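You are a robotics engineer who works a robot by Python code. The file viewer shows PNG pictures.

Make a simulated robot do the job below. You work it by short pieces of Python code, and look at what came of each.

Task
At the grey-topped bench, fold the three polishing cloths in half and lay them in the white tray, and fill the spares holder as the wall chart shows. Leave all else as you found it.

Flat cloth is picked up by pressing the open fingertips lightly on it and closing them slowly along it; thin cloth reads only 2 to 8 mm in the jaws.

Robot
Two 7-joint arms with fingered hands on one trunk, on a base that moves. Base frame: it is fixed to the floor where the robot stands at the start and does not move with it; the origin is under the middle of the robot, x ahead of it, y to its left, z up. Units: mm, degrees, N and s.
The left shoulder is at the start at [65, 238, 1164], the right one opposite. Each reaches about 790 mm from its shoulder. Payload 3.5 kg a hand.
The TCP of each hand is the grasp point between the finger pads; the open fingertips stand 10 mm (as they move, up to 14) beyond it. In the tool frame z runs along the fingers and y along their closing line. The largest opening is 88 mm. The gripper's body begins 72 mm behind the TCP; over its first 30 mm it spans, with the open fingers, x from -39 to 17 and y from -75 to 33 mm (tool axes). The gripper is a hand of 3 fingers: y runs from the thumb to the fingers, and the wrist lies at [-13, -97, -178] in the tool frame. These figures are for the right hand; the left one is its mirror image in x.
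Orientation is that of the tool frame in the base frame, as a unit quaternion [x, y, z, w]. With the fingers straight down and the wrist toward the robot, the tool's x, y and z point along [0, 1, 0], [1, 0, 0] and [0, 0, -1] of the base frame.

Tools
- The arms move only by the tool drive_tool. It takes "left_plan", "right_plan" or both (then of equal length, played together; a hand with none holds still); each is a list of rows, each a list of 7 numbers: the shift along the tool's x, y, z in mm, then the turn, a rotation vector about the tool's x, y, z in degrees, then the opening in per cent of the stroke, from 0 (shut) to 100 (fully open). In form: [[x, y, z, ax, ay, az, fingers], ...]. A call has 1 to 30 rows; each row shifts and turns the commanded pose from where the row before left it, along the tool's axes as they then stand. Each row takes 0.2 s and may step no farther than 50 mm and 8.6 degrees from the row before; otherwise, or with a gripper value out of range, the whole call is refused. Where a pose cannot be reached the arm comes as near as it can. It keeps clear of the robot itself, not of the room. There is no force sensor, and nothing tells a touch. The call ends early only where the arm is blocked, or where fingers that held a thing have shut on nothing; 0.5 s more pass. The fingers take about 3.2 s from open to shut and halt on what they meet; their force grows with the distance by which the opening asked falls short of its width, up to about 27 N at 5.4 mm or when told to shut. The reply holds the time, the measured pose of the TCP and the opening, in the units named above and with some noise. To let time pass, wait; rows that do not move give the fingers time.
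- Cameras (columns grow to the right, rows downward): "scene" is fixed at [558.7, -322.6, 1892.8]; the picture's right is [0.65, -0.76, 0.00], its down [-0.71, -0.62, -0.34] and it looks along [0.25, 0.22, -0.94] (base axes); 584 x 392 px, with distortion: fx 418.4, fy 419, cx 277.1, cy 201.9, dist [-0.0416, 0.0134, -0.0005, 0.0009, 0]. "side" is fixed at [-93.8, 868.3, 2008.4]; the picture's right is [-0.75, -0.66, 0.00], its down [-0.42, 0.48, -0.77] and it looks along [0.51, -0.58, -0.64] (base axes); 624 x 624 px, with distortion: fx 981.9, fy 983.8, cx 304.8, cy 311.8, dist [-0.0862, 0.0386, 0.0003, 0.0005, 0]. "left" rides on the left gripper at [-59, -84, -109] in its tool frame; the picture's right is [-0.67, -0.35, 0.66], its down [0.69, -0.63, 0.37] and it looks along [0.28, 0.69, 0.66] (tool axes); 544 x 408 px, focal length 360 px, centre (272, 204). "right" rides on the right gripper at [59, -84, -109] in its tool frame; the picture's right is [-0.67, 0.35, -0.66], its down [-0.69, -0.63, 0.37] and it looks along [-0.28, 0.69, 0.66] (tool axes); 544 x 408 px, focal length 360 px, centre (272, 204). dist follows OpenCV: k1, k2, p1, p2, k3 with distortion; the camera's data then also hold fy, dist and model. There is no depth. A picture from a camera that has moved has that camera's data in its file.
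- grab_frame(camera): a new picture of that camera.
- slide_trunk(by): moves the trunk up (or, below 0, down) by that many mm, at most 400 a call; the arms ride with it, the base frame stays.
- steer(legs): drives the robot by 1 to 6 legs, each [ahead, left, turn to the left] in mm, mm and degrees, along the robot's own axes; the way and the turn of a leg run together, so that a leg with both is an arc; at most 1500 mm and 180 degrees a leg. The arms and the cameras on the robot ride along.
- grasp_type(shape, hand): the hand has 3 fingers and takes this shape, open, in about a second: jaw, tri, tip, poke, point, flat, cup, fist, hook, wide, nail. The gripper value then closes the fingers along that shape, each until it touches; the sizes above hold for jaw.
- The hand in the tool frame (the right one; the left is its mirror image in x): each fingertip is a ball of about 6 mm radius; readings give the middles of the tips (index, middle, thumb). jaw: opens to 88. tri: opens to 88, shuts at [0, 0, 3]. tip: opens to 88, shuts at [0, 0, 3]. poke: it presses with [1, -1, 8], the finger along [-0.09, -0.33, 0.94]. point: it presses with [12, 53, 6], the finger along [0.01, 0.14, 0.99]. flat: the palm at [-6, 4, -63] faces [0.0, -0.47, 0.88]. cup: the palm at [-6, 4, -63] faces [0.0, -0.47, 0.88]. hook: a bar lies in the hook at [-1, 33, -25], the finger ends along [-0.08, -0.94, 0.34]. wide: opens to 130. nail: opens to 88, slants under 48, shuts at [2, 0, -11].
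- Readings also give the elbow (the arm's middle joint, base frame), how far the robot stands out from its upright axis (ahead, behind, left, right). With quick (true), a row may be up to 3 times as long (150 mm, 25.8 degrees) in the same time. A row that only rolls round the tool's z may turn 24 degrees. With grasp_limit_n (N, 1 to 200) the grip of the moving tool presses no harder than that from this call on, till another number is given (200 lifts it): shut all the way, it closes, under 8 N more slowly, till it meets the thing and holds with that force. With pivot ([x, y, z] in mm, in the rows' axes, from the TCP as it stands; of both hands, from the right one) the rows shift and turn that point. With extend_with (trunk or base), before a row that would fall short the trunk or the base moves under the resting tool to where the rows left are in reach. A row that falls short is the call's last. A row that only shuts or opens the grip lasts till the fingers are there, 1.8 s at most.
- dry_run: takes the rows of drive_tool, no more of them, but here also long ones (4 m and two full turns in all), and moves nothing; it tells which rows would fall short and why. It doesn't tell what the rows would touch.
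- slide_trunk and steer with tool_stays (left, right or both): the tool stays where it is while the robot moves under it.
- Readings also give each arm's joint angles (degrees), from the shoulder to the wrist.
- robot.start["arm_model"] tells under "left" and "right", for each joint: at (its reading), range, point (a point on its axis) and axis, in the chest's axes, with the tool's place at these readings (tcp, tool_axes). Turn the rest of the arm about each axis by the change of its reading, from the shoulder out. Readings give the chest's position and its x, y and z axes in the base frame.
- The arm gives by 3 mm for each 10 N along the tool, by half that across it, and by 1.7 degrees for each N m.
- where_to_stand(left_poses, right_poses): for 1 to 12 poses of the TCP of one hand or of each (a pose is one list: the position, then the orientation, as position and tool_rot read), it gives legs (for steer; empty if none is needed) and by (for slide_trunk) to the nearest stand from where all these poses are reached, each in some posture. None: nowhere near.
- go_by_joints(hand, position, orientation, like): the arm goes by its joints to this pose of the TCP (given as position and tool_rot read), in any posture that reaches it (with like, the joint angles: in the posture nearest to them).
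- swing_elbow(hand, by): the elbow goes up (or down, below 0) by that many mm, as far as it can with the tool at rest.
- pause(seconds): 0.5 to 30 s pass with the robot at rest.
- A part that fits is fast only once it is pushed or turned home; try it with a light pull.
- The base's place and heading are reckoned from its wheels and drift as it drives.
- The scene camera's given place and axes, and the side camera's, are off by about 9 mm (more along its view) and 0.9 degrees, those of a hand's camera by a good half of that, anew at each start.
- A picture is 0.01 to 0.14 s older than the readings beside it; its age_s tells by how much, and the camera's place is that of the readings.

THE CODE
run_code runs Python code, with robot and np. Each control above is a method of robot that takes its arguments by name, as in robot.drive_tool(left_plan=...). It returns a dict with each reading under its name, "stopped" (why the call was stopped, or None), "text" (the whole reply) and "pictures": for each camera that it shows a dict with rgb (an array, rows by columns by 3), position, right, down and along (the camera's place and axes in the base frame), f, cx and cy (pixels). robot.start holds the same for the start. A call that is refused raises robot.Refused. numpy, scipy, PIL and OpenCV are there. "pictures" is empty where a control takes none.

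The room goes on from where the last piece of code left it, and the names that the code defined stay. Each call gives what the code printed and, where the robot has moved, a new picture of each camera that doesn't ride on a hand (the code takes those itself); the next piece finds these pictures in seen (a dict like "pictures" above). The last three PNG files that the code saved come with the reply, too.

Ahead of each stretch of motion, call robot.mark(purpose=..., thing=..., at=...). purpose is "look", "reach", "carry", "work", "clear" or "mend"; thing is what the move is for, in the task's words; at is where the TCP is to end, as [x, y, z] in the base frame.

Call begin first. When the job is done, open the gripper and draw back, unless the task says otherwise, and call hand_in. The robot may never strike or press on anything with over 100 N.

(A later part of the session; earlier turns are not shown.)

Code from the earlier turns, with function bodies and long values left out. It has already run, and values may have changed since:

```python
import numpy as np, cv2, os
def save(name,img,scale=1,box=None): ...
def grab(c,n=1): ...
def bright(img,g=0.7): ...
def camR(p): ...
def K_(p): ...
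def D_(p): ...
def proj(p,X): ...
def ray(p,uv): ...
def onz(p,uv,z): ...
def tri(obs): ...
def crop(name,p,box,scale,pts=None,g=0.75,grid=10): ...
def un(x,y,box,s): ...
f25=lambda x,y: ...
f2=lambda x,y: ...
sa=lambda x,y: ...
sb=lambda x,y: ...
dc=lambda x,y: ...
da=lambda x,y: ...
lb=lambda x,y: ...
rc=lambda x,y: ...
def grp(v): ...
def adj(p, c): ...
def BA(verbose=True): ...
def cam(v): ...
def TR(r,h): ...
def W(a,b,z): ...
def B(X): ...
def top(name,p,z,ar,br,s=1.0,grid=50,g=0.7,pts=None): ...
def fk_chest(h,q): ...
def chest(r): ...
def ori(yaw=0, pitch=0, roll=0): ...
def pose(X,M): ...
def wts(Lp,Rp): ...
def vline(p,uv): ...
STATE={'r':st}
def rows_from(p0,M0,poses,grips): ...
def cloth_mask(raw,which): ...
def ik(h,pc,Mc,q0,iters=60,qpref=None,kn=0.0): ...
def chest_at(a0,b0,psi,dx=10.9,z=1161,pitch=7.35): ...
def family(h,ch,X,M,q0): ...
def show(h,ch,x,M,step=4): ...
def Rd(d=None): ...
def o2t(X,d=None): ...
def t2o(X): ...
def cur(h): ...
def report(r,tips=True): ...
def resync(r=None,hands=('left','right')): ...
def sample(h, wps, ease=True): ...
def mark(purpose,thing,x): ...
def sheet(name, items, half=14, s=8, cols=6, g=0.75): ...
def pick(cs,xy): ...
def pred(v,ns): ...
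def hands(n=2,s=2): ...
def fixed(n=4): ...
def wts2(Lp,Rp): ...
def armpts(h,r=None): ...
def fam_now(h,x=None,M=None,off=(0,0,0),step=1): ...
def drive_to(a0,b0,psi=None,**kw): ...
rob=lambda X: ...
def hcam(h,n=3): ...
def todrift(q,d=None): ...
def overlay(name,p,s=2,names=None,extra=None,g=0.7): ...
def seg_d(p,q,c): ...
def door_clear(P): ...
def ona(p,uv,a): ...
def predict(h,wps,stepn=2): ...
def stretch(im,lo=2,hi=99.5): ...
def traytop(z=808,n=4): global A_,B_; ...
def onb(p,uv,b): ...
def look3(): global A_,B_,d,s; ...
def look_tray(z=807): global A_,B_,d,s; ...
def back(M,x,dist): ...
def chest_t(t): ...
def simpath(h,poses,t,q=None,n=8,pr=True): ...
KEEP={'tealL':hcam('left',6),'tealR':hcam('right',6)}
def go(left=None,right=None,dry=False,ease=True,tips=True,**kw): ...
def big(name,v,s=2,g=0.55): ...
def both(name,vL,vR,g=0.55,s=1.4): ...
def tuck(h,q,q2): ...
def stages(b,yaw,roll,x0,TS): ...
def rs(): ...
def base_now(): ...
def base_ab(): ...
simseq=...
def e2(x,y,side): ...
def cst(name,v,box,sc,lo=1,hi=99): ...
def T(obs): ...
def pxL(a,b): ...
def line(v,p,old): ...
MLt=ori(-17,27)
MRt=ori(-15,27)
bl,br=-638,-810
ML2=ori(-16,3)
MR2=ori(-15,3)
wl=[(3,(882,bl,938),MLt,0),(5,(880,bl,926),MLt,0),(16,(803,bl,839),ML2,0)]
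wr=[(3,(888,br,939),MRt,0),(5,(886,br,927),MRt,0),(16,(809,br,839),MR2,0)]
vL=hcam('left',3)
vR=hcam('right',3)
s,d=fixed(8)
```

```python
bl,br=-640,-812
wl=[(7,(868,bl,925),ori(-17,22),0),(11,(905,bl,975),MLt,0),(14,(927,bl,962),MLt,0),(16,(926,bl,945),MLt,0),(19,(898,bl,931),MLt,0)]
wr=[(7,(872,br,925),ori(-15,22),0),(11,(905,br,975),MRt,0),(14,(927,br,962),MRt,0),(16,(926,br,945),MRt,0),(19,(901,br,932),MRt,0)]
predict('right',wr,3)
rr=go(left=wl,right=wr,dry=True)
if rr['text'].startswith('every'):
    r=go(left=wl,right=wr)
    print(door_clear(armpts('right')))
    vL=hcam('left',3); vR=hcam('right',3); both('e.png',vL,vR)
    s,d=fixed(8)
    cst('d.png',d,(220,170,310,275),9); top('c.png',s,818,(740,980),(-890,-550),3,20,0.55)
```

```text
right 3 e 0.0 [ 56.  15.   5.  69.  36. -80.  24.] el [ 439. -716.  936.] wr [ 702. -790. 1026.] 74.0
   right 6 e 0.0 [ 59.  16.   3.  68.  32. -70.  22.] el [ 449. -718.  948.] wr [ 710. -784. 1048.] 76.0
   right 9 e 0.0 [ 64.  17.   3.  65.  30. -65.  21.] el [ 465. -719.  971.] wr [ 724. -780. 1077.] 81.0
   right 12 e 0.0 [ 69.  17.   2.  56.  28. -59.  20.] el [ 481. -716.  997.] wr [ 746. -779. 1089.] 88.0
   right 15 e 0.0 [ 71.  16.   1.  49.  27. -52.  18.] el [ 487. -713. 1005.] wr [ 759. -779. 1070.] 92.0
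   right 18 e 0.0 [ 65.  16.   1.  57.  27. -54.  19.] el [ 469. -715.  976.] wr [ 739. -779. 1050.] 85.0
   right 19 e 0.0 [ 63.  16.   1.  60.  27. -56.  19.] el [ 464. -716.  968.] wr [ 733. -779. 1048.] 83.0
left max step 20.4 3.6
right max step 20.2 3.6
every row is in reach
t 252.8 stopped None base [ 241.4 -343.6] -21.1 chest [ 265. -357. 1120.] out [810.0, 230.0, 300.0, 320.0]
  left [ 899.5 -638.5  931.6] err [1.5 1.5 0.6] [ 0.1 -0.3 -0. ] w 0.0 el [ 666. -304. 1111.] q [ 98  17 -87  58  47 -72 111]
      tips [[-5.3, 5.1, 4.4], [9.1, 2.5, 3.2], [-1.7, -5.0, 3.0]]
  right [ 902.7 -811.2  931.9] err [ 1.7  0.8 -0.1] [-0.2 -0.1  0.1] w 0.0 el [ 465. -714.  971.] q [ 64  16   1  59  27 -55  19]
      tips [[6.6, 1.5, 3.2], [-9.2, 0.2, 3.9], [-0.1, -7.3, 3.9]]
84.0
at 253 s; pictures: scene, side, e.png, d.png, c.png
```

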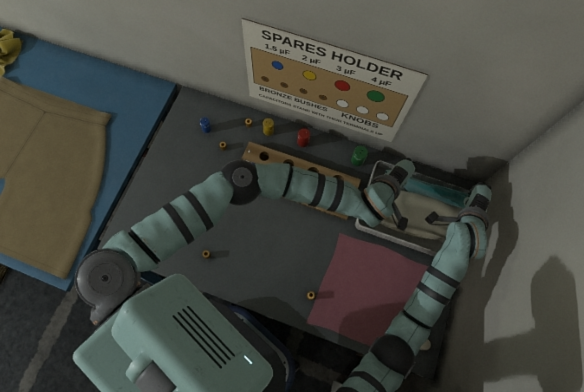

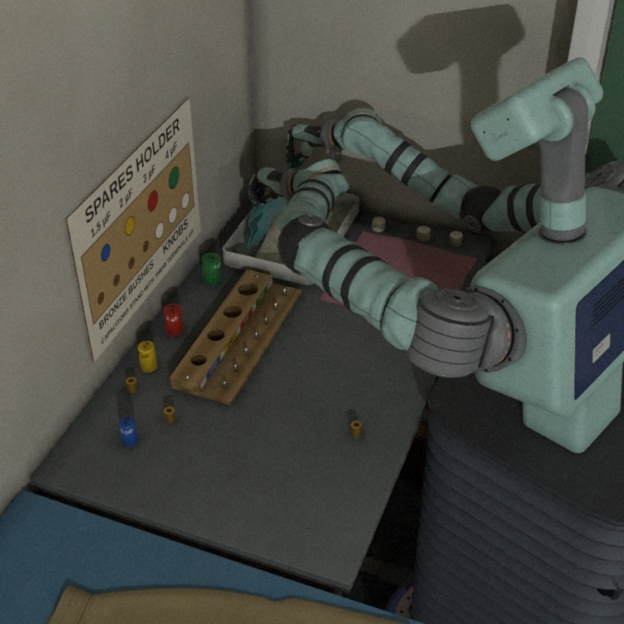

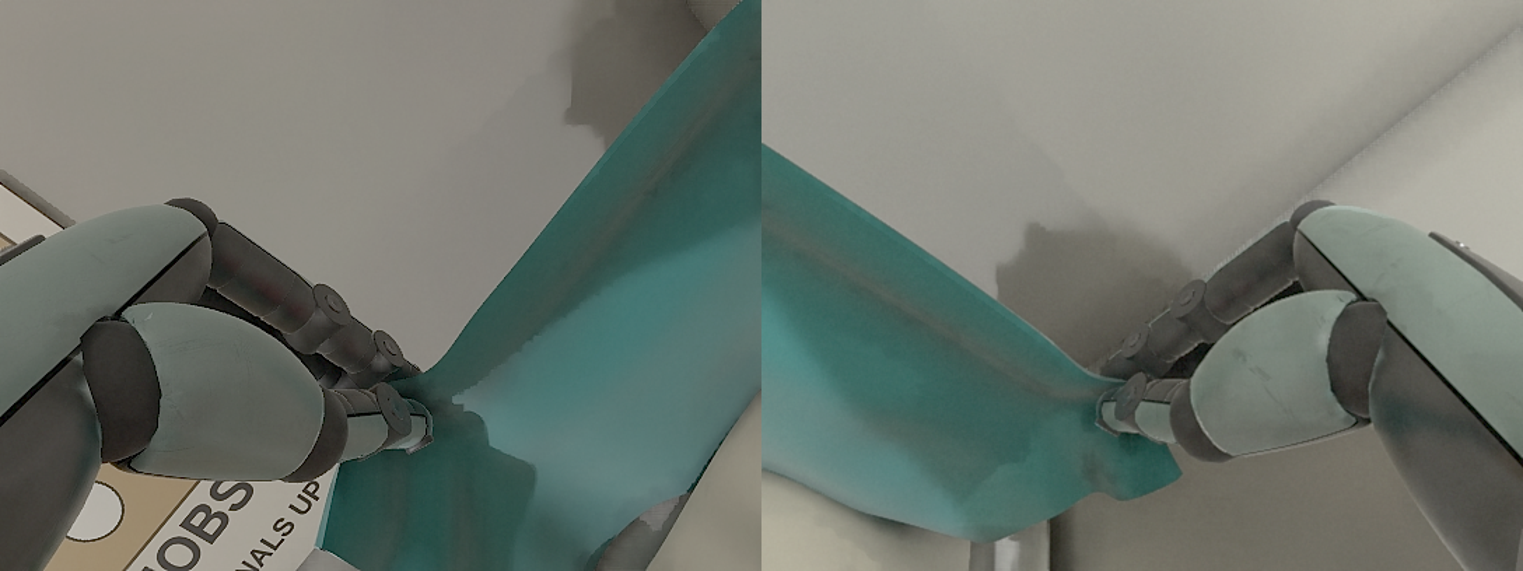

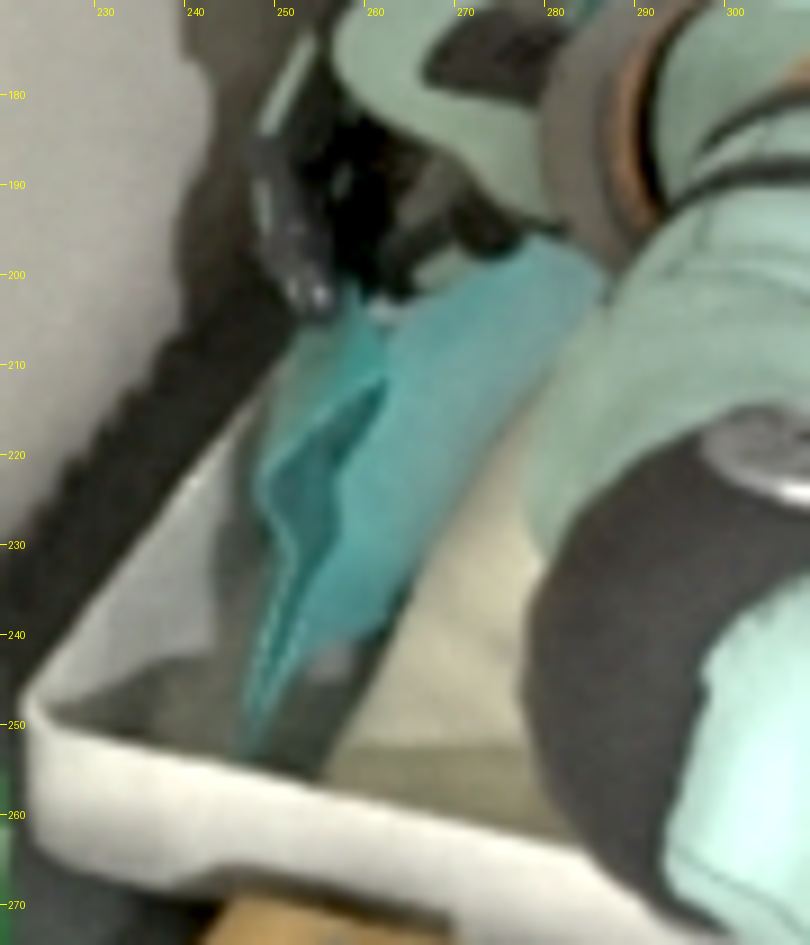

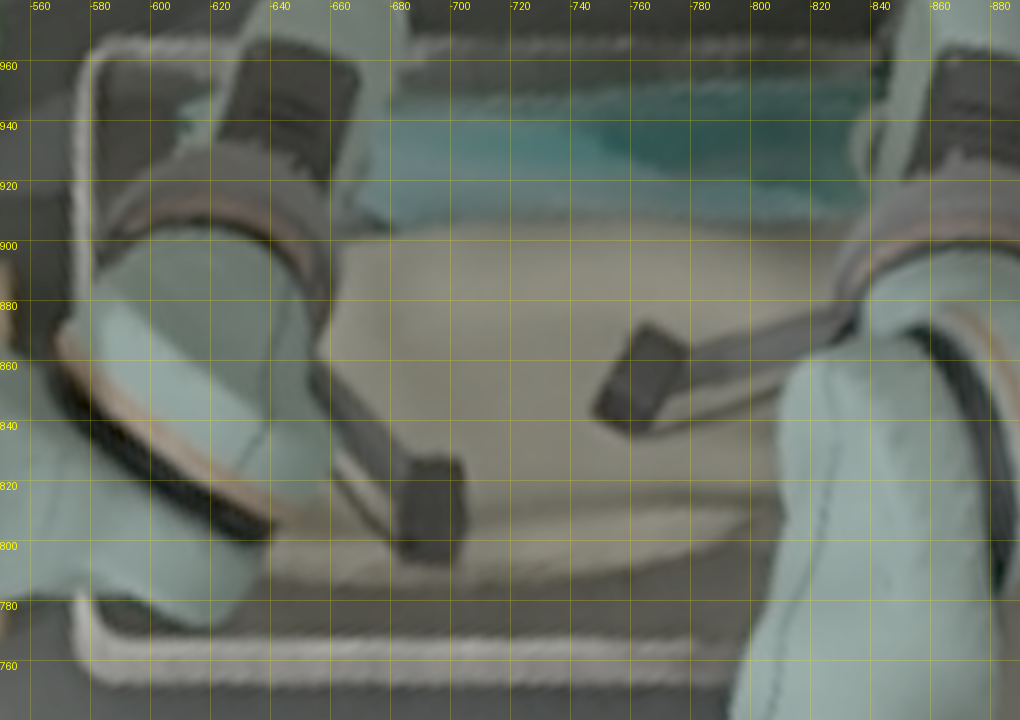

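```python
wl=[(2,(896,bl,915),MLt,0),(4,(888,bl,901),ori(-17,22),0),(13,(820,bl,834),ML2,0)]
wr=[(2,(899,br,917),MRt,0),(4,(891,br,903),ori(-15,22),0),(13,(823,br,834),MR2,0)]
r=go(left=wl,right=wr)
print(door_clear(armpts('right')))
vL=hcam('left',3); vR=hcam('right',3); both('e.png',vL,vR)
s,d=fixed(8)
cst('d.png',d,(220,190,320,280),9); top('c.png',s,818,(740,980),(-890,-550),3,20,0.55)
```

```text
t 256.0 stopped None base [ 241.4 -343.6] -21.1 chest [ 264. -356. 1120.] out [750.0, 230.0, 310.0, 330.0]
  left [ 820.7 -639.1  833.4] err [ 0.7  0.9 -0.6] [-0.1 -0.3 -0.1] w 0.0 el [ 648. -324. 1074.] q [ 92  10 -83  52  68 -76 101]
      tips [[-5.3, 5.1, 4.4], [8.6, 2.1, 4.6], [-1.7, -5.0, 3.0]]
  right [ 825.  -811.4  833.4] err [ 2.   0.6 -0.6] [-0.3 -0.2  0.2] w 0.0 el [ 446. -714.  945.] q [ 58  15   4  61  36 -80  22]
      tips [[6.6, 1.5, 3.2], [-10.0, 0.4, 3.7], [-0.1, -7.3, 3.9]]
78.0
at 256 s; pictures: scene, side, e.png, d.png, c.png
```

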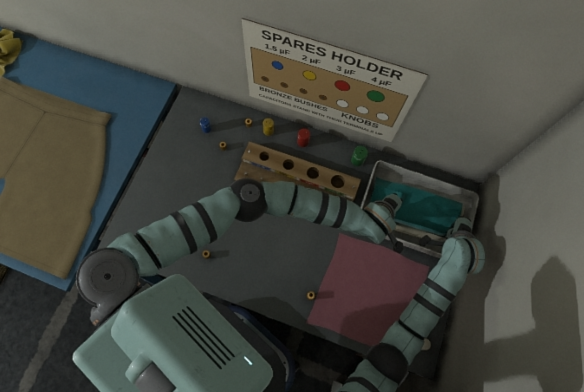

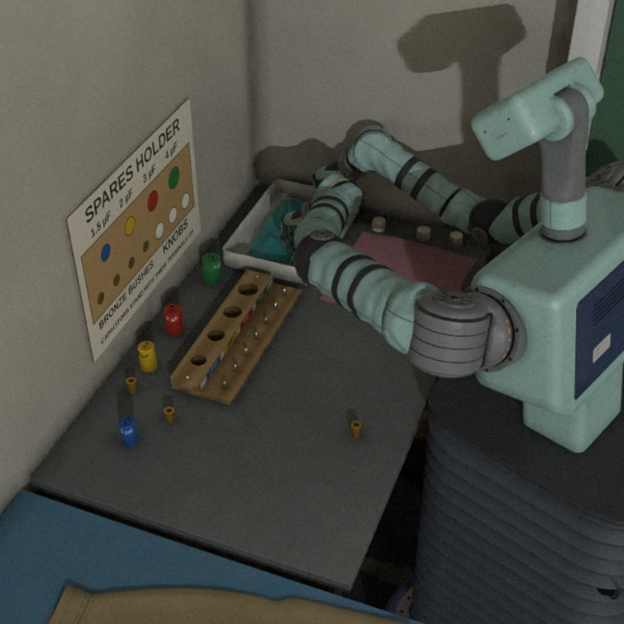

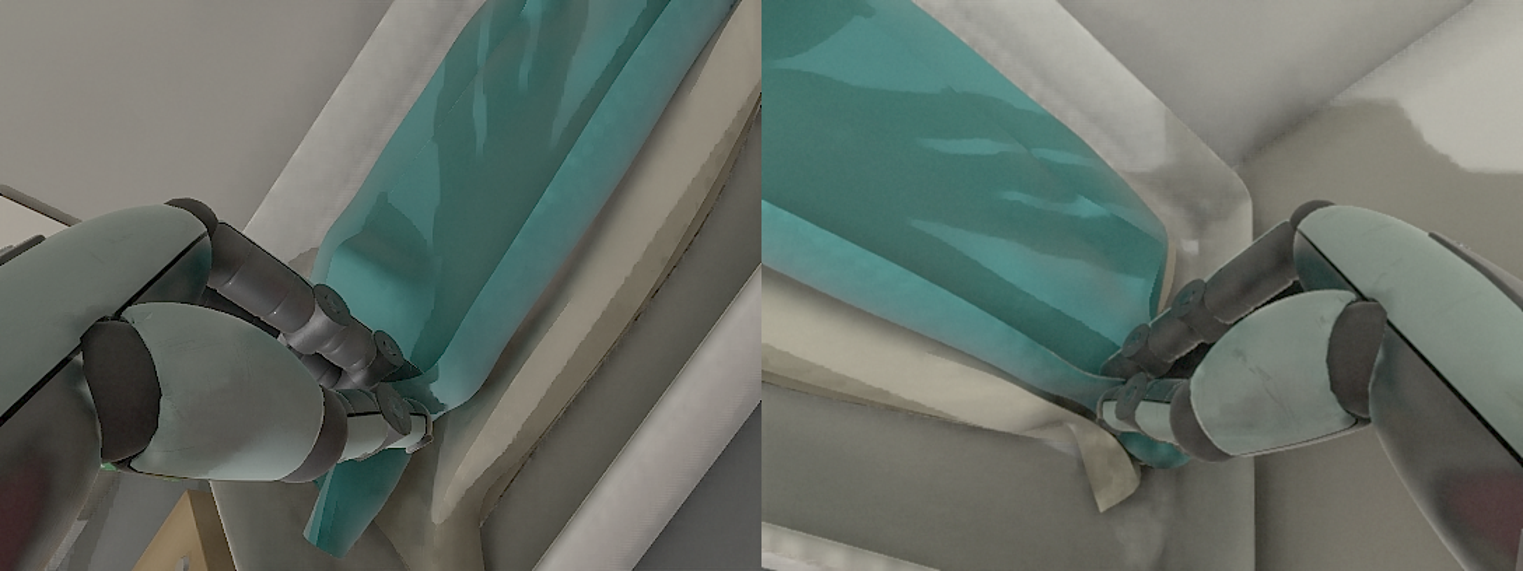

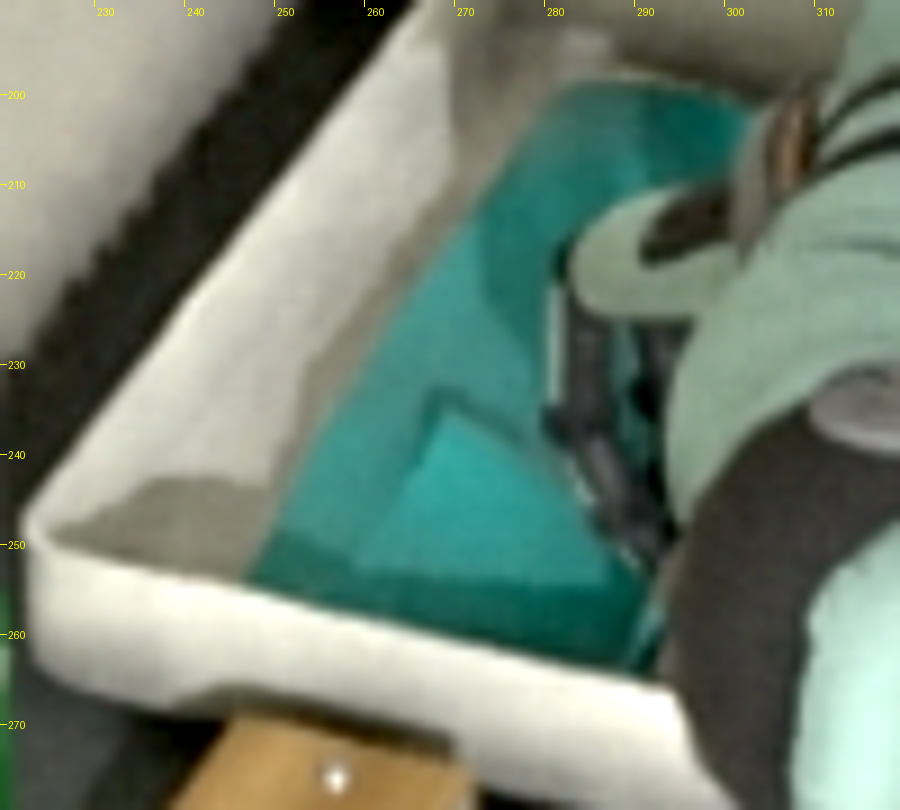

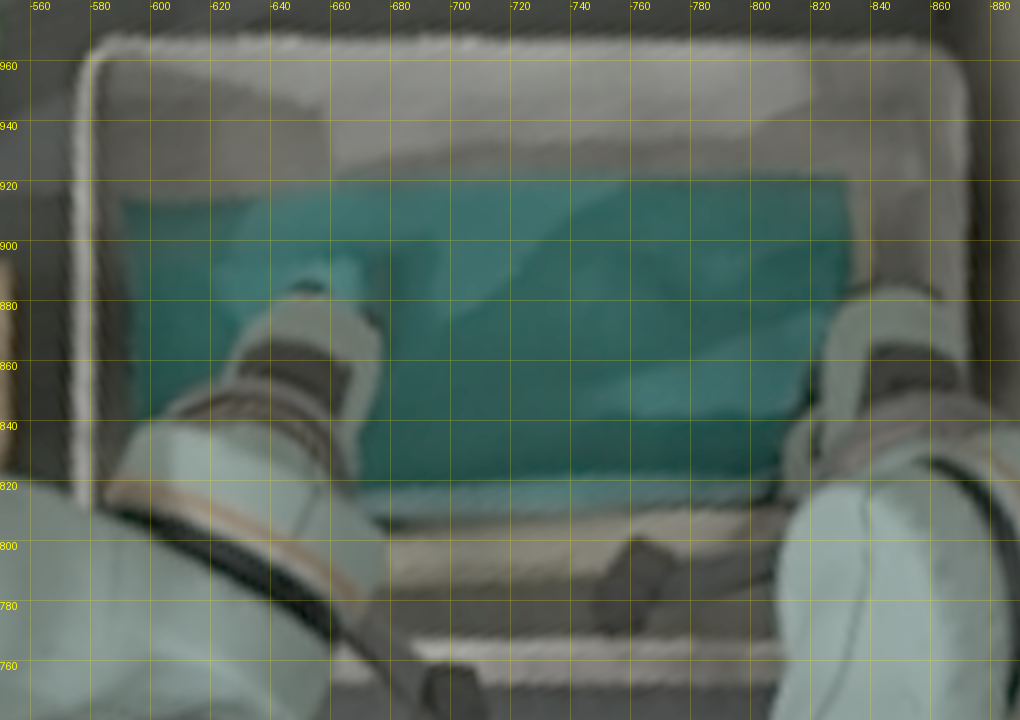

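```python
r=go(left=[(4,(831,bl,830),ML2,0),(5,None,None,32)],right=[(4,(834,br,830),MR2,0),(5,None,None,32)])
mark('clear','teal polishing cloth',(830,-724,890))
r=go(left=[(5,(830,-636,890),ori(-16,6),45)],right=[(5,(836,-808,890),ori(-15,6),45)],tips=False)
print(door_clear(armpts('right')))
vL=hcam('left',5); vR=hcam('right',5); both('e.png',vL,vR)
s,d=fixed(8)
top('c.png',vL,818,(770,970),(-860,-560),3.5,20,0.5)
top('d.png',vR,818,(770,970),(-880,-580),3.5,20,0.5)
```

```text
t 258.1 stopped None base [ 241.4 -343.6] -21.1 chest [ 264. -356. 1120.] out [770.0, 230.0, 310.0, 320.0]
  left [ 832.4 -638.6  829.3] err [ 1.4  1.4 -0.7] [ 0.  -0.1 -0.1] w 29.8 el [ 644. -328. 1071.] q [ 92   9 -82  47  68 -73  97]
      tips [[-5.3, 20.2, 3.6], [8.9, 20.2, 3.4], [0.3, -21.5, 1.1]]
  right [ 835.7 -811.8  828.8] err [ 1.7  0.2 -1.2] [-0.2 -0.2  0.2] w 28.1 el [ 454. -713.  956.] q [ 61  15   4  56  35 -77  21]
      tips [[5.3, 20.6, 2.5], [-9.9, 20.3, 2.3], [0.2, -20.5, 2.6]]
t 260.2 stopped None base [ 241.4 -343.6] -21.1 chest [ 264. -356. 1120.] out [780.0, 230.0, 300.0, 320.0]
  left [ 831.7 -634.6  888.5] err [ 1.7  1.4 -1.5] [ 0.  -0.2 -0.1] w 39.1 el [ 661. -310. 1100.] q [ 96  15 -80  58  69 -82 103]
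  right [ 837.7 -807.3  888.6] err [ 1.7  0.7 -1.4] [-0.2  0.1  0.1] w 38.6 el [ 459. -713.  963.] q [ 62  15   6  64  37 -86  25]
83.0
at 260 s; pictures: scene, side, e.png, c.png, d.png
```

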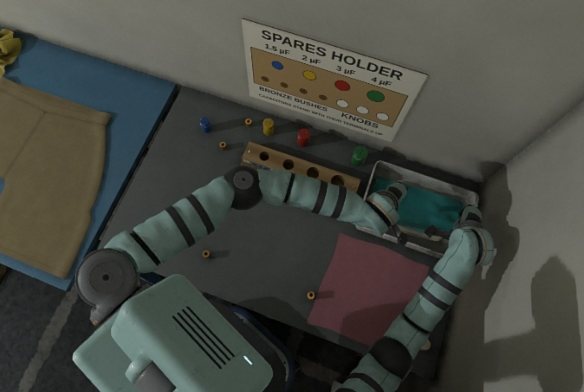

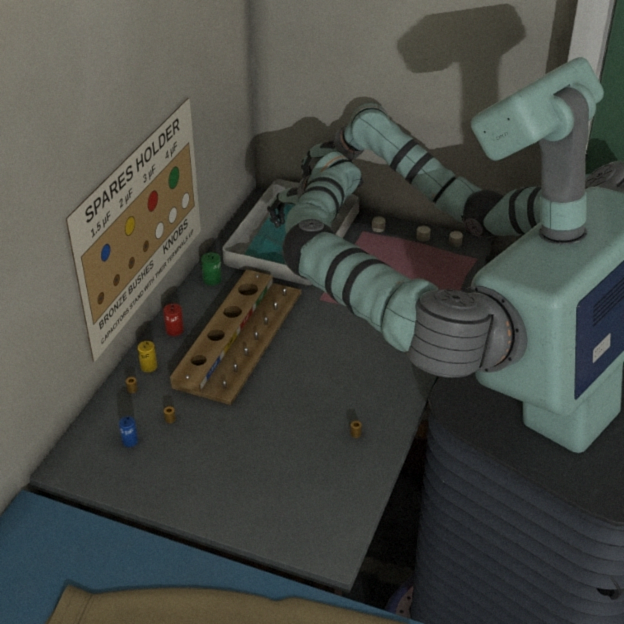

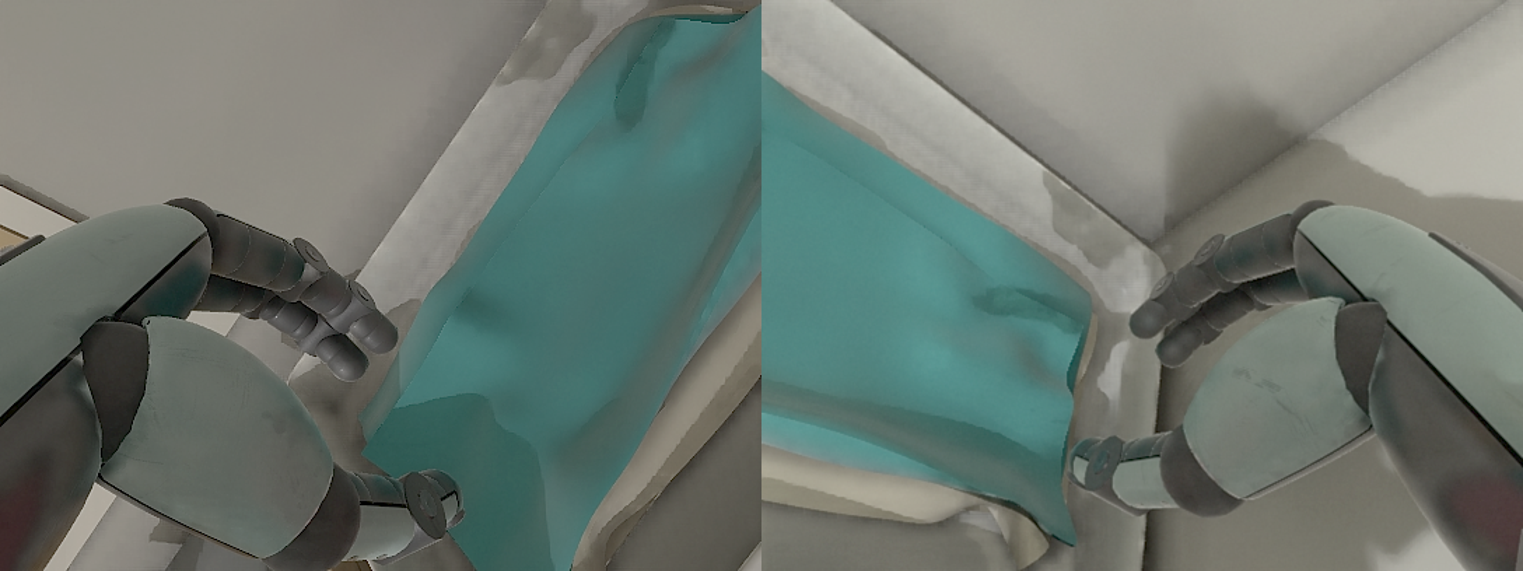

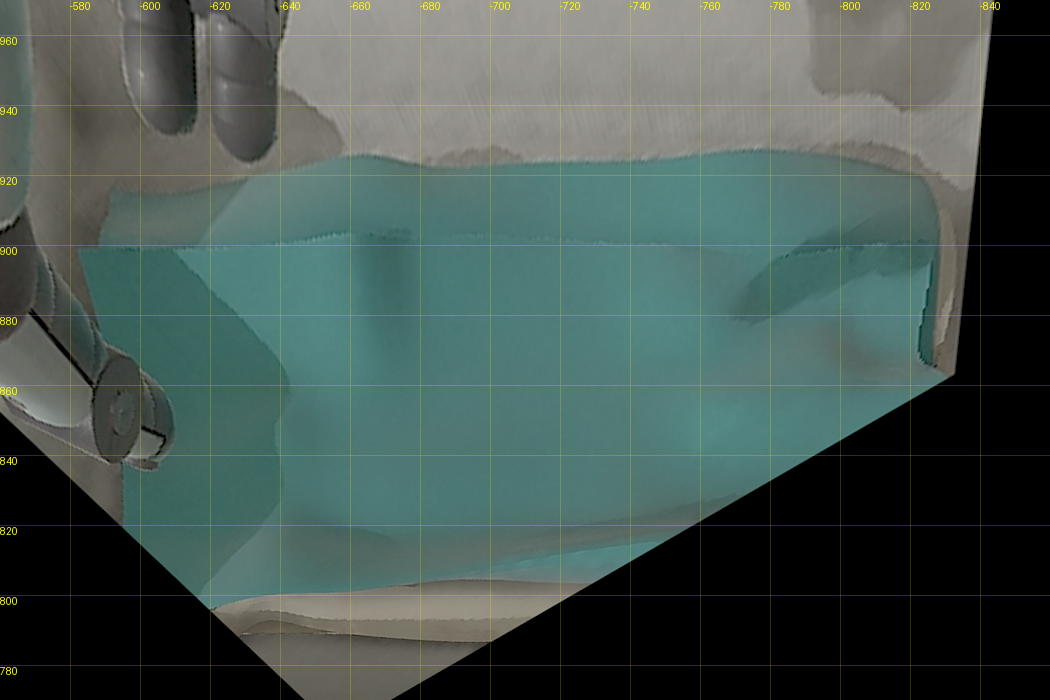

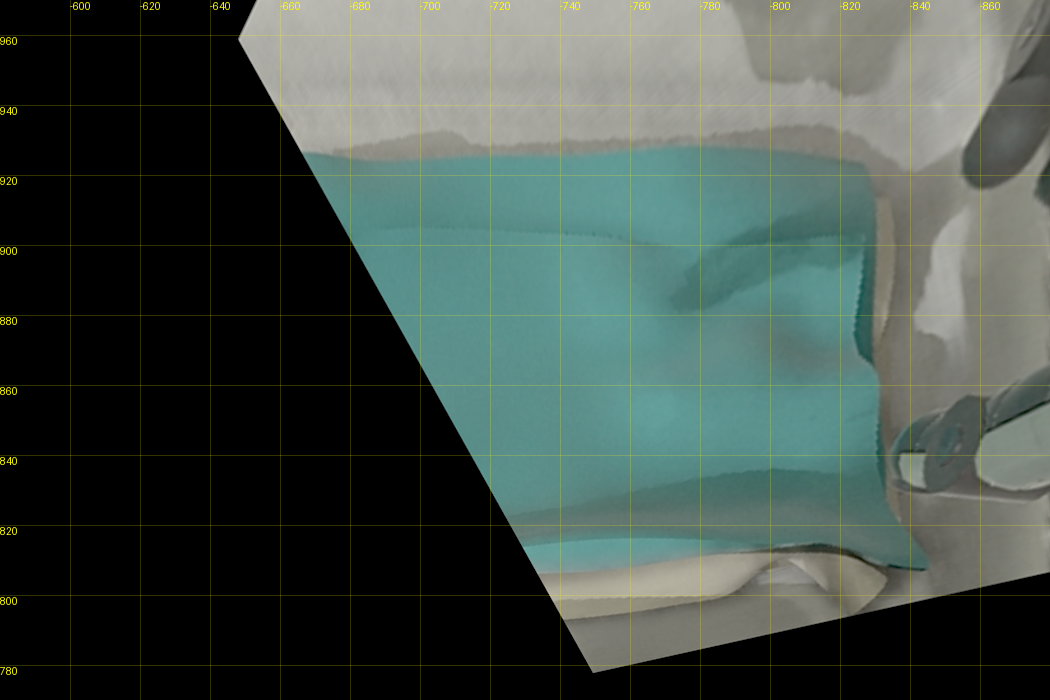

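```python
top('a.png',s,802,(440,780),(-880,-500),3,20,0.55)
for PS in ((115,-280),(150,-280),(150,-300)):
    print(PS)
    dl=np.array([PS[0]-241.4,PS[1]+343.6,0])
    simseq('right',[(PS,cur('right')[0]+dl,cur('right')[1]),(None,(622,-765,825),ori(-6,0.5)),(None,(622,-765,808),ori(-6,0.5)),(None,(630,-765,985),ori(-10,12))])
    simseq('left',[(PS,cur('left')[0]+dl,cur('left')[1]),(None,(622,-570,825),ori(-6,0.5)),(None,(622,-570,808),ori(-6,0.5)),(None,(630,-570,985),ori(-10,12))])
```

```text
(115, -280)
   right [ 710. -744.  890.] e 0.0 [ 62.  16.   6.  63.  37. -85.  25.] el [ 335. -652.  963.] wr [ 595. -727. 1057.] 82.0
   right [ 622. -765.  825.] e 0.0 [ 47.  18.  10.  77.  50. -94.  15.] el [ 272. -666.  906.] wr [ 523. -767. 1002.] 50.0
   right [ 622. -765.  808.] e 0.0 [ 46.  18.   9.  75.  49. -91.  13.] el [ 268. -665.  902.] wr [ 523. -767.  985.] 50.0
   right [ 630. -765.  985.] e 0.0 [  56.   19.   14.   91.   55. -110.   29.] el [ 304. -676.  942.] wr [ 498. -755. 1139.] 50.0
   left [ 704. -572.  890.] e 0.0 [ 96.  14. -80.  57.  69. -81. 102.] el [ 534. -251. 1099.] wr [ 597. -529. 1057.] 
   left [ 622. -570.  825.] e 0.0 [ 91.   8. -82.  63.  73. -95. 125.] el [ 517. -267. 1066.] wr [ 525. -547. 1002.] 
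   left [ 622. -570.  808.] e 0.0 [ 90.   7. -83.  61.  72. -93. 124.] el [ 513. -269. 1057.] wr [ 525. -547.  985.] 
   left [ 630. -570.  985.] e 0.0 [ 104.   17.  -77.   78.   81. -109.  129.] el [ 537. -250. 1152.] wr [ 502. -535. 1139.] 
(150, -280)
   right [ 745. -744.  890.] e 0.0 [ 62.  16.   6.  63.  37. -85.  25.] el [ 370. -652.  963.] wr [ 630. -727. 1057.] 84.0
   right [ 622. -765.  825.] e 0.0 [  41.   18.   11.   86.   53. -100.   17.] el [ 281. -664.  886.] wr [ 523. -767. 1002.] 54.0
   right [ 622. -765.  808.] e 0.0 [ 40.  18.  11.  85.  52. -96.  15.] el [ 276. -662.  882.] wr [ 523. -767.  985.] 54.0
   right [ 630. -765.  985.] e 0.0 [  52.   20.   17.  100.   60. -117.   32.] el [ 321. -677.  926.] wr [ 498. -755. 1139.] 54.0
   left [ 739. -572.  890.] e 0.0 [ 96.  14. -80.  57.  69. -81. 102.] el [ 569. -251. 1099.] wr [ 632. -529. 1057.] 
   left [ 622. -570.  825.] e 0.0 [  91.    8.  -83.   69.   76. -101.  133.] el [ 551. -268. 1066.] wr [ 525. -547. 1002.] 
   left [ 622. -570.  808.] e 0.0 [ 90.   7. -84.  67.  73. -98. 132.] el [ 548. -270. 1056.] wr [ 525. -547.  985.] 
   left [ 630. -570.  985.] e 0.0 [ 105.   16.  -77.   83.   85. -116.  137.] el [ 568. -255. 1155.] wr [ 502. -535. 1139.] 
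(150, -300)
   right [ 745. -764.  890.] e 0.0 [ 62.  16.   6.  63.  37. -85.  25.] el [ 370. -672.  963.] wr [ 630. -747. 1057.] 80.0
   right [ 622. -765.  825.] e 0.0 [  41.   16.   10.   89.   52. -101.   19.] el [ 280. -673.  880.] wr [ 523. -767. 1002.] 48.0
   right [ 622. -765.  808.] e 0.0 [ 39.  16.  10.  88.  50. -98.  17.] el [ 275. -672.  876.] wr [ 523. -767.  985.] 48.0
   right [ 630. -765.  985.] e 0.0 [  52.   17.   16.  102.   59. -119.   34.] el [ 325. -684.  920.] wr [ 498. -755. 1139.] 48.0
   left [ 739. -592.  890.] e 0.0 [ 96.  14. -80.  57.  69. -81. 102.] el [ 569. -271. 1099.] wr [ 632. -549. 1057.] 
   left [ 622. -570.  825.] e 0.0 [  91.   12.  -84.   76.   76. -102.  136.] el [ 564. -270. 1067.] wr [ 525. -547. 1002.] 
   left [ 622. -570.  808.] e 0.0 [  89.   11.  -85.   74.   74. -100.  135.] el [ 560. -271. 1058.] wr [ 525. -547.  985.] 
   left [ 630. -570.  985.] e 0.0 [ 105.   20.  -78.   89.   86. -117.  140.] el [ 578. -258. 1159.] wr [ 502. -535. 1139.]
at 260 s; pictures: a.png
```

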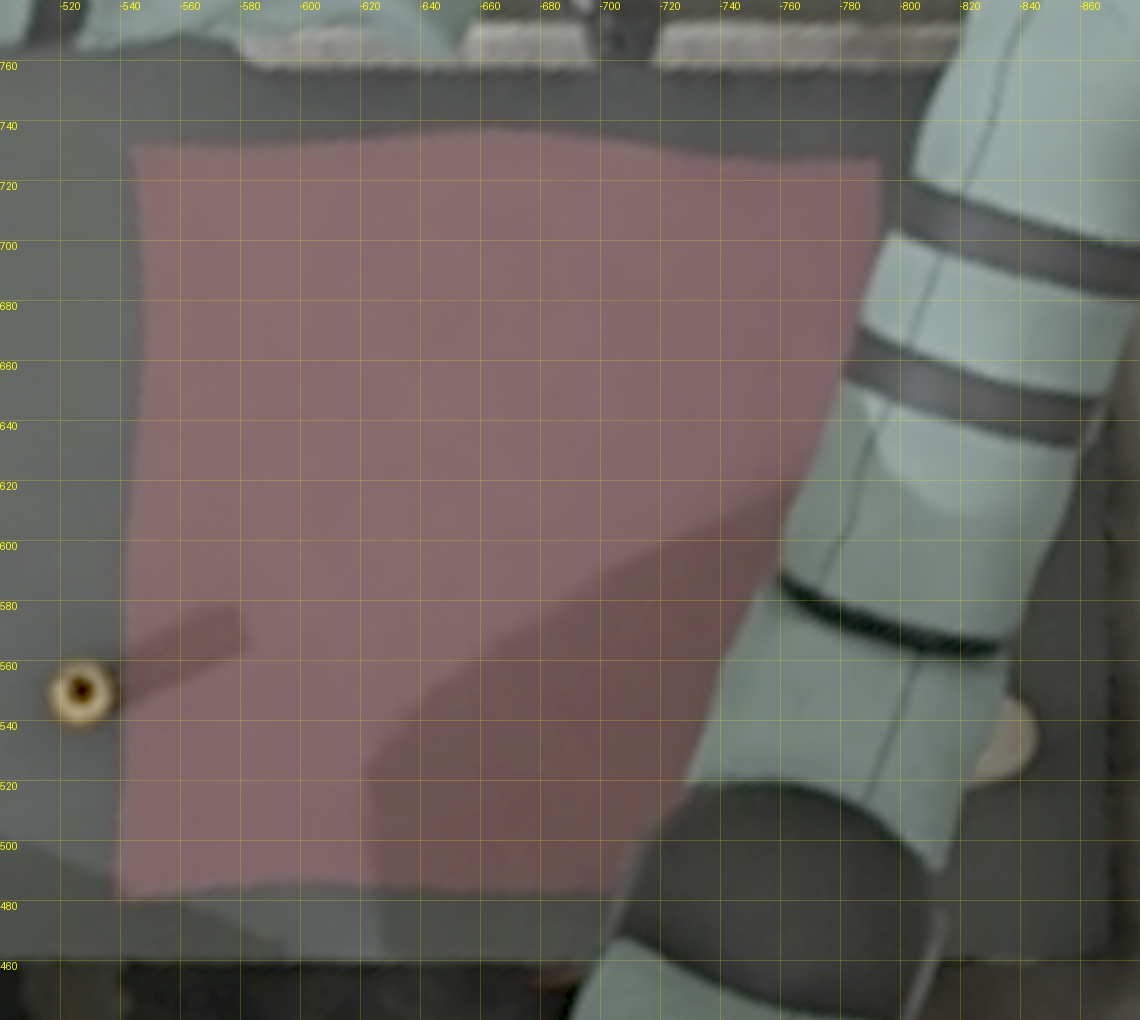

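```python
for PS,yaw,tk in (((150,-250),-10,None),((150,-250),-10,10),((170,-250),-10,10),((170,-270),-10,8),((170,-230),-10,None)):
    print(PS,yaw,tk)
    dl=np.array([PS[0]-241.4,PS[1]+343.6,0])
    st=[(PS,cur('right')[0]+dl,cur('right')[1]),(None,(622,-760,808),ori(yaw,0.5)),(None,(630,-765,985),ori(-14,12))]
    simseq('right',([('tuck',tk)] if tk else [])+st)
    simseq('left',[(PS,cur('left')[0]+dl,cur('left')[1]),(None,(622,-570,808),ori(-6,0.5)),(None,(630,-575,985),ori(-14,12))])
```

```text
(150, -250) -10 None
   right [ 745. -714.  890.] e 0.0 [ 62.  16.   6.  63.  37. -85.  25.] el [ 370. -622.  963.] wr [ 630. -697. 1057.] 86.0
   right [ 622. -760.  808.] e 0.0 [ 41.  20.  12.  82.  50. -94.  16.] el [ 277. -642.  888.] wr [ 523. -755.  985.] 69.0
   right [ 630. -765.  985.] e 0.0 [  52.   22.   17.   96.   58. -114.   31.] el [ 319. -659.  933.] wr [ 499. -745. 1139.] 68.0
   left [ 739. -542.  890.] e 0.0 [ 96.  14. -80.  57.  69. -81. 102.] el [ 569. -221. 1099.] wr [ 632. -499. 1057.] 
   left [ 622. -570.  808.] e 0.0 [ 91.  -0. -83.  55.  72. -95. 126.] el [ 523. -268. 1055.] wr [ 525. -547.  985.] 
   left [ 630. -575.  985.] e 0.0 [ 105.   11.  -76.   74.   80. -109.  128.] el [ 553. -248. 1148.] wr [ 505. -531. 1139.] 
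(150, -250) -10 10
   right [ 836. -808.  890.] e 0.0 [ 63.  10.  15.  63.  30. -86.  19.] el [ 469. -693.  960.] wr [ 722. -790. 1057.] 99.0
   right [ 745. -714.  890.] e 0.0 [ 63.  10.  15.  63.  30. -86.  19.] el [ 378. -599.  960.] wr [ 630. -697. 1057.] 105.0
   right [ 622. -760.  808.] e 0.0 [ 43.  12.  21.  82.  44. -97.   9.] el [ 296. -610.  884.] wr [ 523. -755.  985.] 88.0
   right [ 630. -765.  985.] e 0.0 [  56.   13.   27.   96.   51. -118.   23.] el [ 346. -619.  931.] wr [ 499. -745. 1139.] 89.0
   left [ 739. -542.  890.] e 0.0 [ 96.  14. -80.  57.  69. -81. 102.] el [ 569. -221. 1099.] wr [ 632. -499. 1057.] 
   left [ 622. -570.  808.] e 0.0 [ 91.  -0. -83.  55.  72. -95. 126.] el [ 523. -268. 1055.] wr [ 525. -547.  985.] 
   left [ 630. -575.  985.] e 0.0 [ 105.   11.  -76.   74.   80. -109.  128.] el [ 553. -248. 1148.] wr [ 505. -531. 1139.] 
(170, -250) -10 10
   right [ 836. -808.  890.] e 0.0 [ 63.  10.  15.  63.  30. -86.  19.] el [ 469. -693.  960.] wr [ 722. -790. 1057.] 99.0
   right [ 765. -714.  890.] e 0.0 [ 63.  10.  15.  63.  30. -86.  19.] el [ 398. -599.  960.] wr [ 650. -697. 1057.] 105.0
   right [ 622. -760.  808.] e 0.0 [  41.   11.   23.   87.   46. -101.   10.] el [ 304. -606.  874.] wr [ 523. -755.  985.] 92.0
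   right [ 630. -765.  985.] e 0.0 [  54.   12.   29.  101.   54. -122.   25.] el [ 359. -617.  923.] wr [ 499. -745. 1139.] 92.0
   left [ 759. -542.  890.] e 0.0 [ 96.  14. -80.  57.  69. -81. 102.] el [ 589. -221. 1099.] wr [ 652. -499. 1057.] 
   left [ 622. -570.  808.] e 0.0 [ 91.  -0. -83.  59.  73. -98. 131.] el [ 542. -269. 1054.] wr [ 525. -547.  985.] 
   left [ 630. -575.  985.] e 0.0 [ 106.   10.  -76.   77.   82. -112.  132.] el [ 570. -251. 1149.] wr [ 505. -531. 1139.] 
(170, -270) -10 8
   right [ 836. -808.  890.] e 0.0 [ 64.   8.  19.  63.  28. -86.  17.] el [ 473. -685.  960.] wr [ 722. -790. 1057.] 106.0
   right [ 765. -734.  890.] e 0.0 [ 64.   8.  19.  63.  28. -86.  17.] el [ 401. -611.  960.] wr [ 650. -717. 1057.] 110.0
   right [ 622. -760.  808.] e 0.0 [  41.    6.   25.   90.   42. -103.    9.] el [ 311. -600.  869.] wr [ 523. -755.  985.] 97.0
   right [ 630. -765.  985.] e 0.0 [  56.    6.   32.  104.   49. -125.   23.] el [ 373. -605.  922.] wr [ 499. -745. 1139.] 98.0
   left [ 759. -562.  890.] e 0.0 [ 96.  14. -80.  57.  69. -81. 102.] el [ 589. -241. 1099.] wr [ 652. -519. 1057.] 
   left [ 622. -570.  808.] e 0.0 [  90.    4.  -84.   67.   74. -101.  134.] el [ 559. -270. 1055.] wr [ 525. -547.  985.] 
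   left [ 630. -575.  985.] e 0.0 [ 105.   14.  -76.   83.   83. -114.  135.] el [ 582. -254. 1152.] wr [ 505. -531. 1139.] 
(170, -230) -10 None
   right [ 765. -694.  890.] e 0.0 [ 62.  16.   6.  63.  37. -85.  25.] el [ 390. -602.  963.] wr [ 650. -677. 1057.] 89.0
   right [ 622. -760.  808.] e 0.0 [ 39.  21.  14.  83.  53. -95.  14.] el [ 284. -631.  886.] wr [ 523. -755.  985.] 76.0
   right [ 630. -765.  985.] e 0.0 [  50.   25.   19.   97.   62. -115.   31.] el [ 324. -653.  931.] wr [ 499. -745. 1139.] 74.0
   left [ 759. -522.  890.] e 0.0 [ 96.  14. -80.  57.  69. -81. 102.] el [ 589. -201. 1099.] wr [ 652. -479. 1057.] 
   left [ 622. -570.  808.] e 0.0 [ 92.  -6. -83.  49.  73. -94. 126.] el [ 521. -268. 1054.] wr [ 525. -547.  985.] 
   left [ 630. -575.  985.] e 0.0 [ 107.    6.  -75.   70.   80. -110.  128.] el [ 556. -248. 1147.] wr [ 505. -531. 1139.]
at 260 s; pictures: none, as the robot has not moved
```

```python
mark('reach','pink polishing cloth',(622,-667,826))
r=robot.swing_elbow(hand='right',by=-4); report(r,False); rs()
PS=(170,-260)
r=drive_to(*PS); rs()
MLp=ori(-5,0.7); MRp=ori(-7,0.7)
wl=[(6,(660,-560,868),ori(-8,2),58),(11,(622,-572,824),MLp,58)]
wr=[(6,(660,-752,868),ori(-9,2),58),(11,(619,-762,824),MRp,58)]
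predict('right',wr,3); predict('left',wl,6)
rr=go(left=wl,right=wr,dry=True)
```

```text
t 260.6 stopped None base [ 241.4 -343.6] -21.1 chest [ 264. -356. 1120.] out [780.0, 230.0, 300.0, 320.0]
  left [ 831.4 -634.6  888.7] err [ 1.4  1.4 -1.3] [ 0.1 -0.1 -0.1] w 39.1 el [ 661. -310. 1100.] q [ 96  15 -80  58  69 -82 102]
  right [ 837.7 -807.3  888.6] err [ 1.7  0.7 -1.4] [-0.2  0.1  0.1] w 38.6 el [ 459. -713.  963.] q [ 62  15   6  64  37 -86  25]
t 262.4 stopped None base [ 167.5 -259.7] -20.8 chest [ 192. -273. 1120.] out [780.0, 250.0, 300.0, 320.0]
  left [ 759.1 -551.2  888.5] err [ 0.1 -3.6 -0.2] [ 0.   0.  -0.3] w 39.1 el [ 589. -228. 1100.] q [ 96  14 -80  58  69 -82 102]
  right [ 765.2 -724.3  888.8] err [-1.1 -4.1  0.2] [ 0.1  0.1 -0.4] w 38.6 el [ 387. -630.  964.] q [ 62  15   6  63  37 -86  25]
   right 3 e 0.0 [ 56.  16.   9.  75.  44. -95.  24.] el [ 362. -639.  935.] wr [ 609. -723. 1055.] 112.0
   right 6 e 0.0 [  47.   18.   13.   86.   53. -105.   22.] el [ 324. -647.  905.] wr [ 554. -747. 1045.] 86.0
   right 9 e 0.0 [  41.   18.   15.   90.   55. -104.   18.] el [ 295. -647.  885.] wr [ 525. -759. 1016.] 70.0
   right 11 e 0.0 [  39.   18.   15.   90.   55. -103.   17.] el [ 285. -646.  879.] wr [ 517. -762. 1004.] 65.0
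   left 6 e 0.0 [  96.    9.  -81.   69.   78. -101.  128.] el [ 575. -250. 1092.] wr [ 557. -533. 1045.] 
   left 11 e 0.0 [  93.    2.  -83.   64.   77. -102.  135.] el [ 552. -272. 1067.] wr [ 522. -550. 1004.] 
left max step 22.9 2.1
right max step 25.0 1.6
every row is in reach
at 262 s; pictures: scene, side
```

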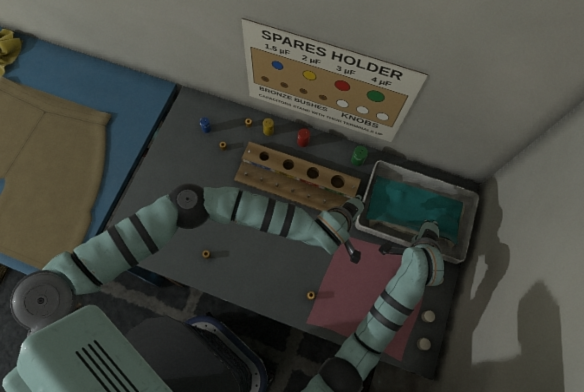

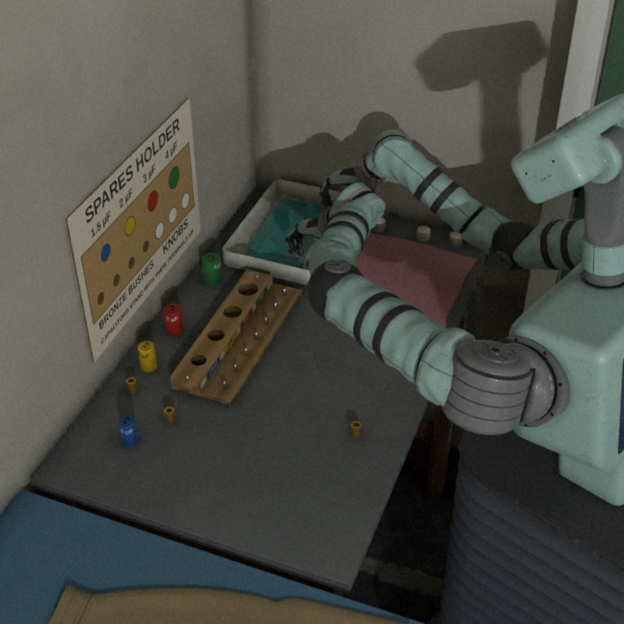

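```python
s,d=fixed(8); top('a.png',s,818,(740,980),(-890,-550),3,20,0.55)
KEEP['pk0L']=hcam('left',3); KEEP['pk0R']=hcam('right',3)
wl=[(7,(640,-566,850),ori(-6,1),58)]
wr=[(7,(645,-750,852),ori(-11,1),58)]
predict('right',wr,7)
r=go(left=wl,right=wr,tips=False)
q=np.array(STATE['r']['right_joint angles'],float); c,Cm=chest(STATE['r'])
for q2 in (q[1],15,12,10,8,5):
    qq=tuck('right',q,q2); P=B(o2t(fk_chest('right',qq)[2]@Cm.T+c)); print(q2,qq.round(0),P[3].round(1),door_clear(P))
vL=hcam('left',3); vR=hcam('right',3); both('e.png',vL,vR)
```

```text
right 7 e 0.0 [  44.   17.   13.   89.   51. -105.   24.] el [ 312. -641.  893.] wr [ 542. -742. 1031.] 86.0
t 264.8 stopped None base [ 167.6 -259.9] -20.8 chest [ 191. -273. 1120.] out [680.0, 250.0, 310.0, 370.0]
  left [ 640.6 -565.5  850. ] err [0.6 0.5 0. ] [ 0.2 -0.  -0.1] w 50.0 el [ 564. -259. 1082.] q [  94    6  -82   67   78 -103  132]
  right [ 645.5 -749.3  852.3] err [0.5 0.7 0.3] [-0.  -0.3 -0.2] w 50.4 el [ 310. -640.  893.] q [  44   17   13   89   51 -105   24]
16.9 [  44.   17.   13.   89.   51. -105.   24.] [ 310.4 -641.6  892. ] 86.0
15 [  44.   15.   15.   89.   50. -106.   23.] [ 314.8 -633.6  890.7] 91.0
12 [  45.   12.   18.   89.   47. -107.   20.] [ 322.  -620.8  889.5] 100.0
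10 [  46.   10.   21.   90.   46. -107.   18.] [ 327.1 -612.2  889.4] 106.0
8 [  46.    8.   23.   90.   44. -108.   16.] [ 332.3 -603.5  889.8] 112.0
5 [  48.    5.   27.   90.   41. -109.   13.] [ 340.4 -590.3  891.5] 120.0
at 265 s; pictures: scene, side, a.png, e.png
```

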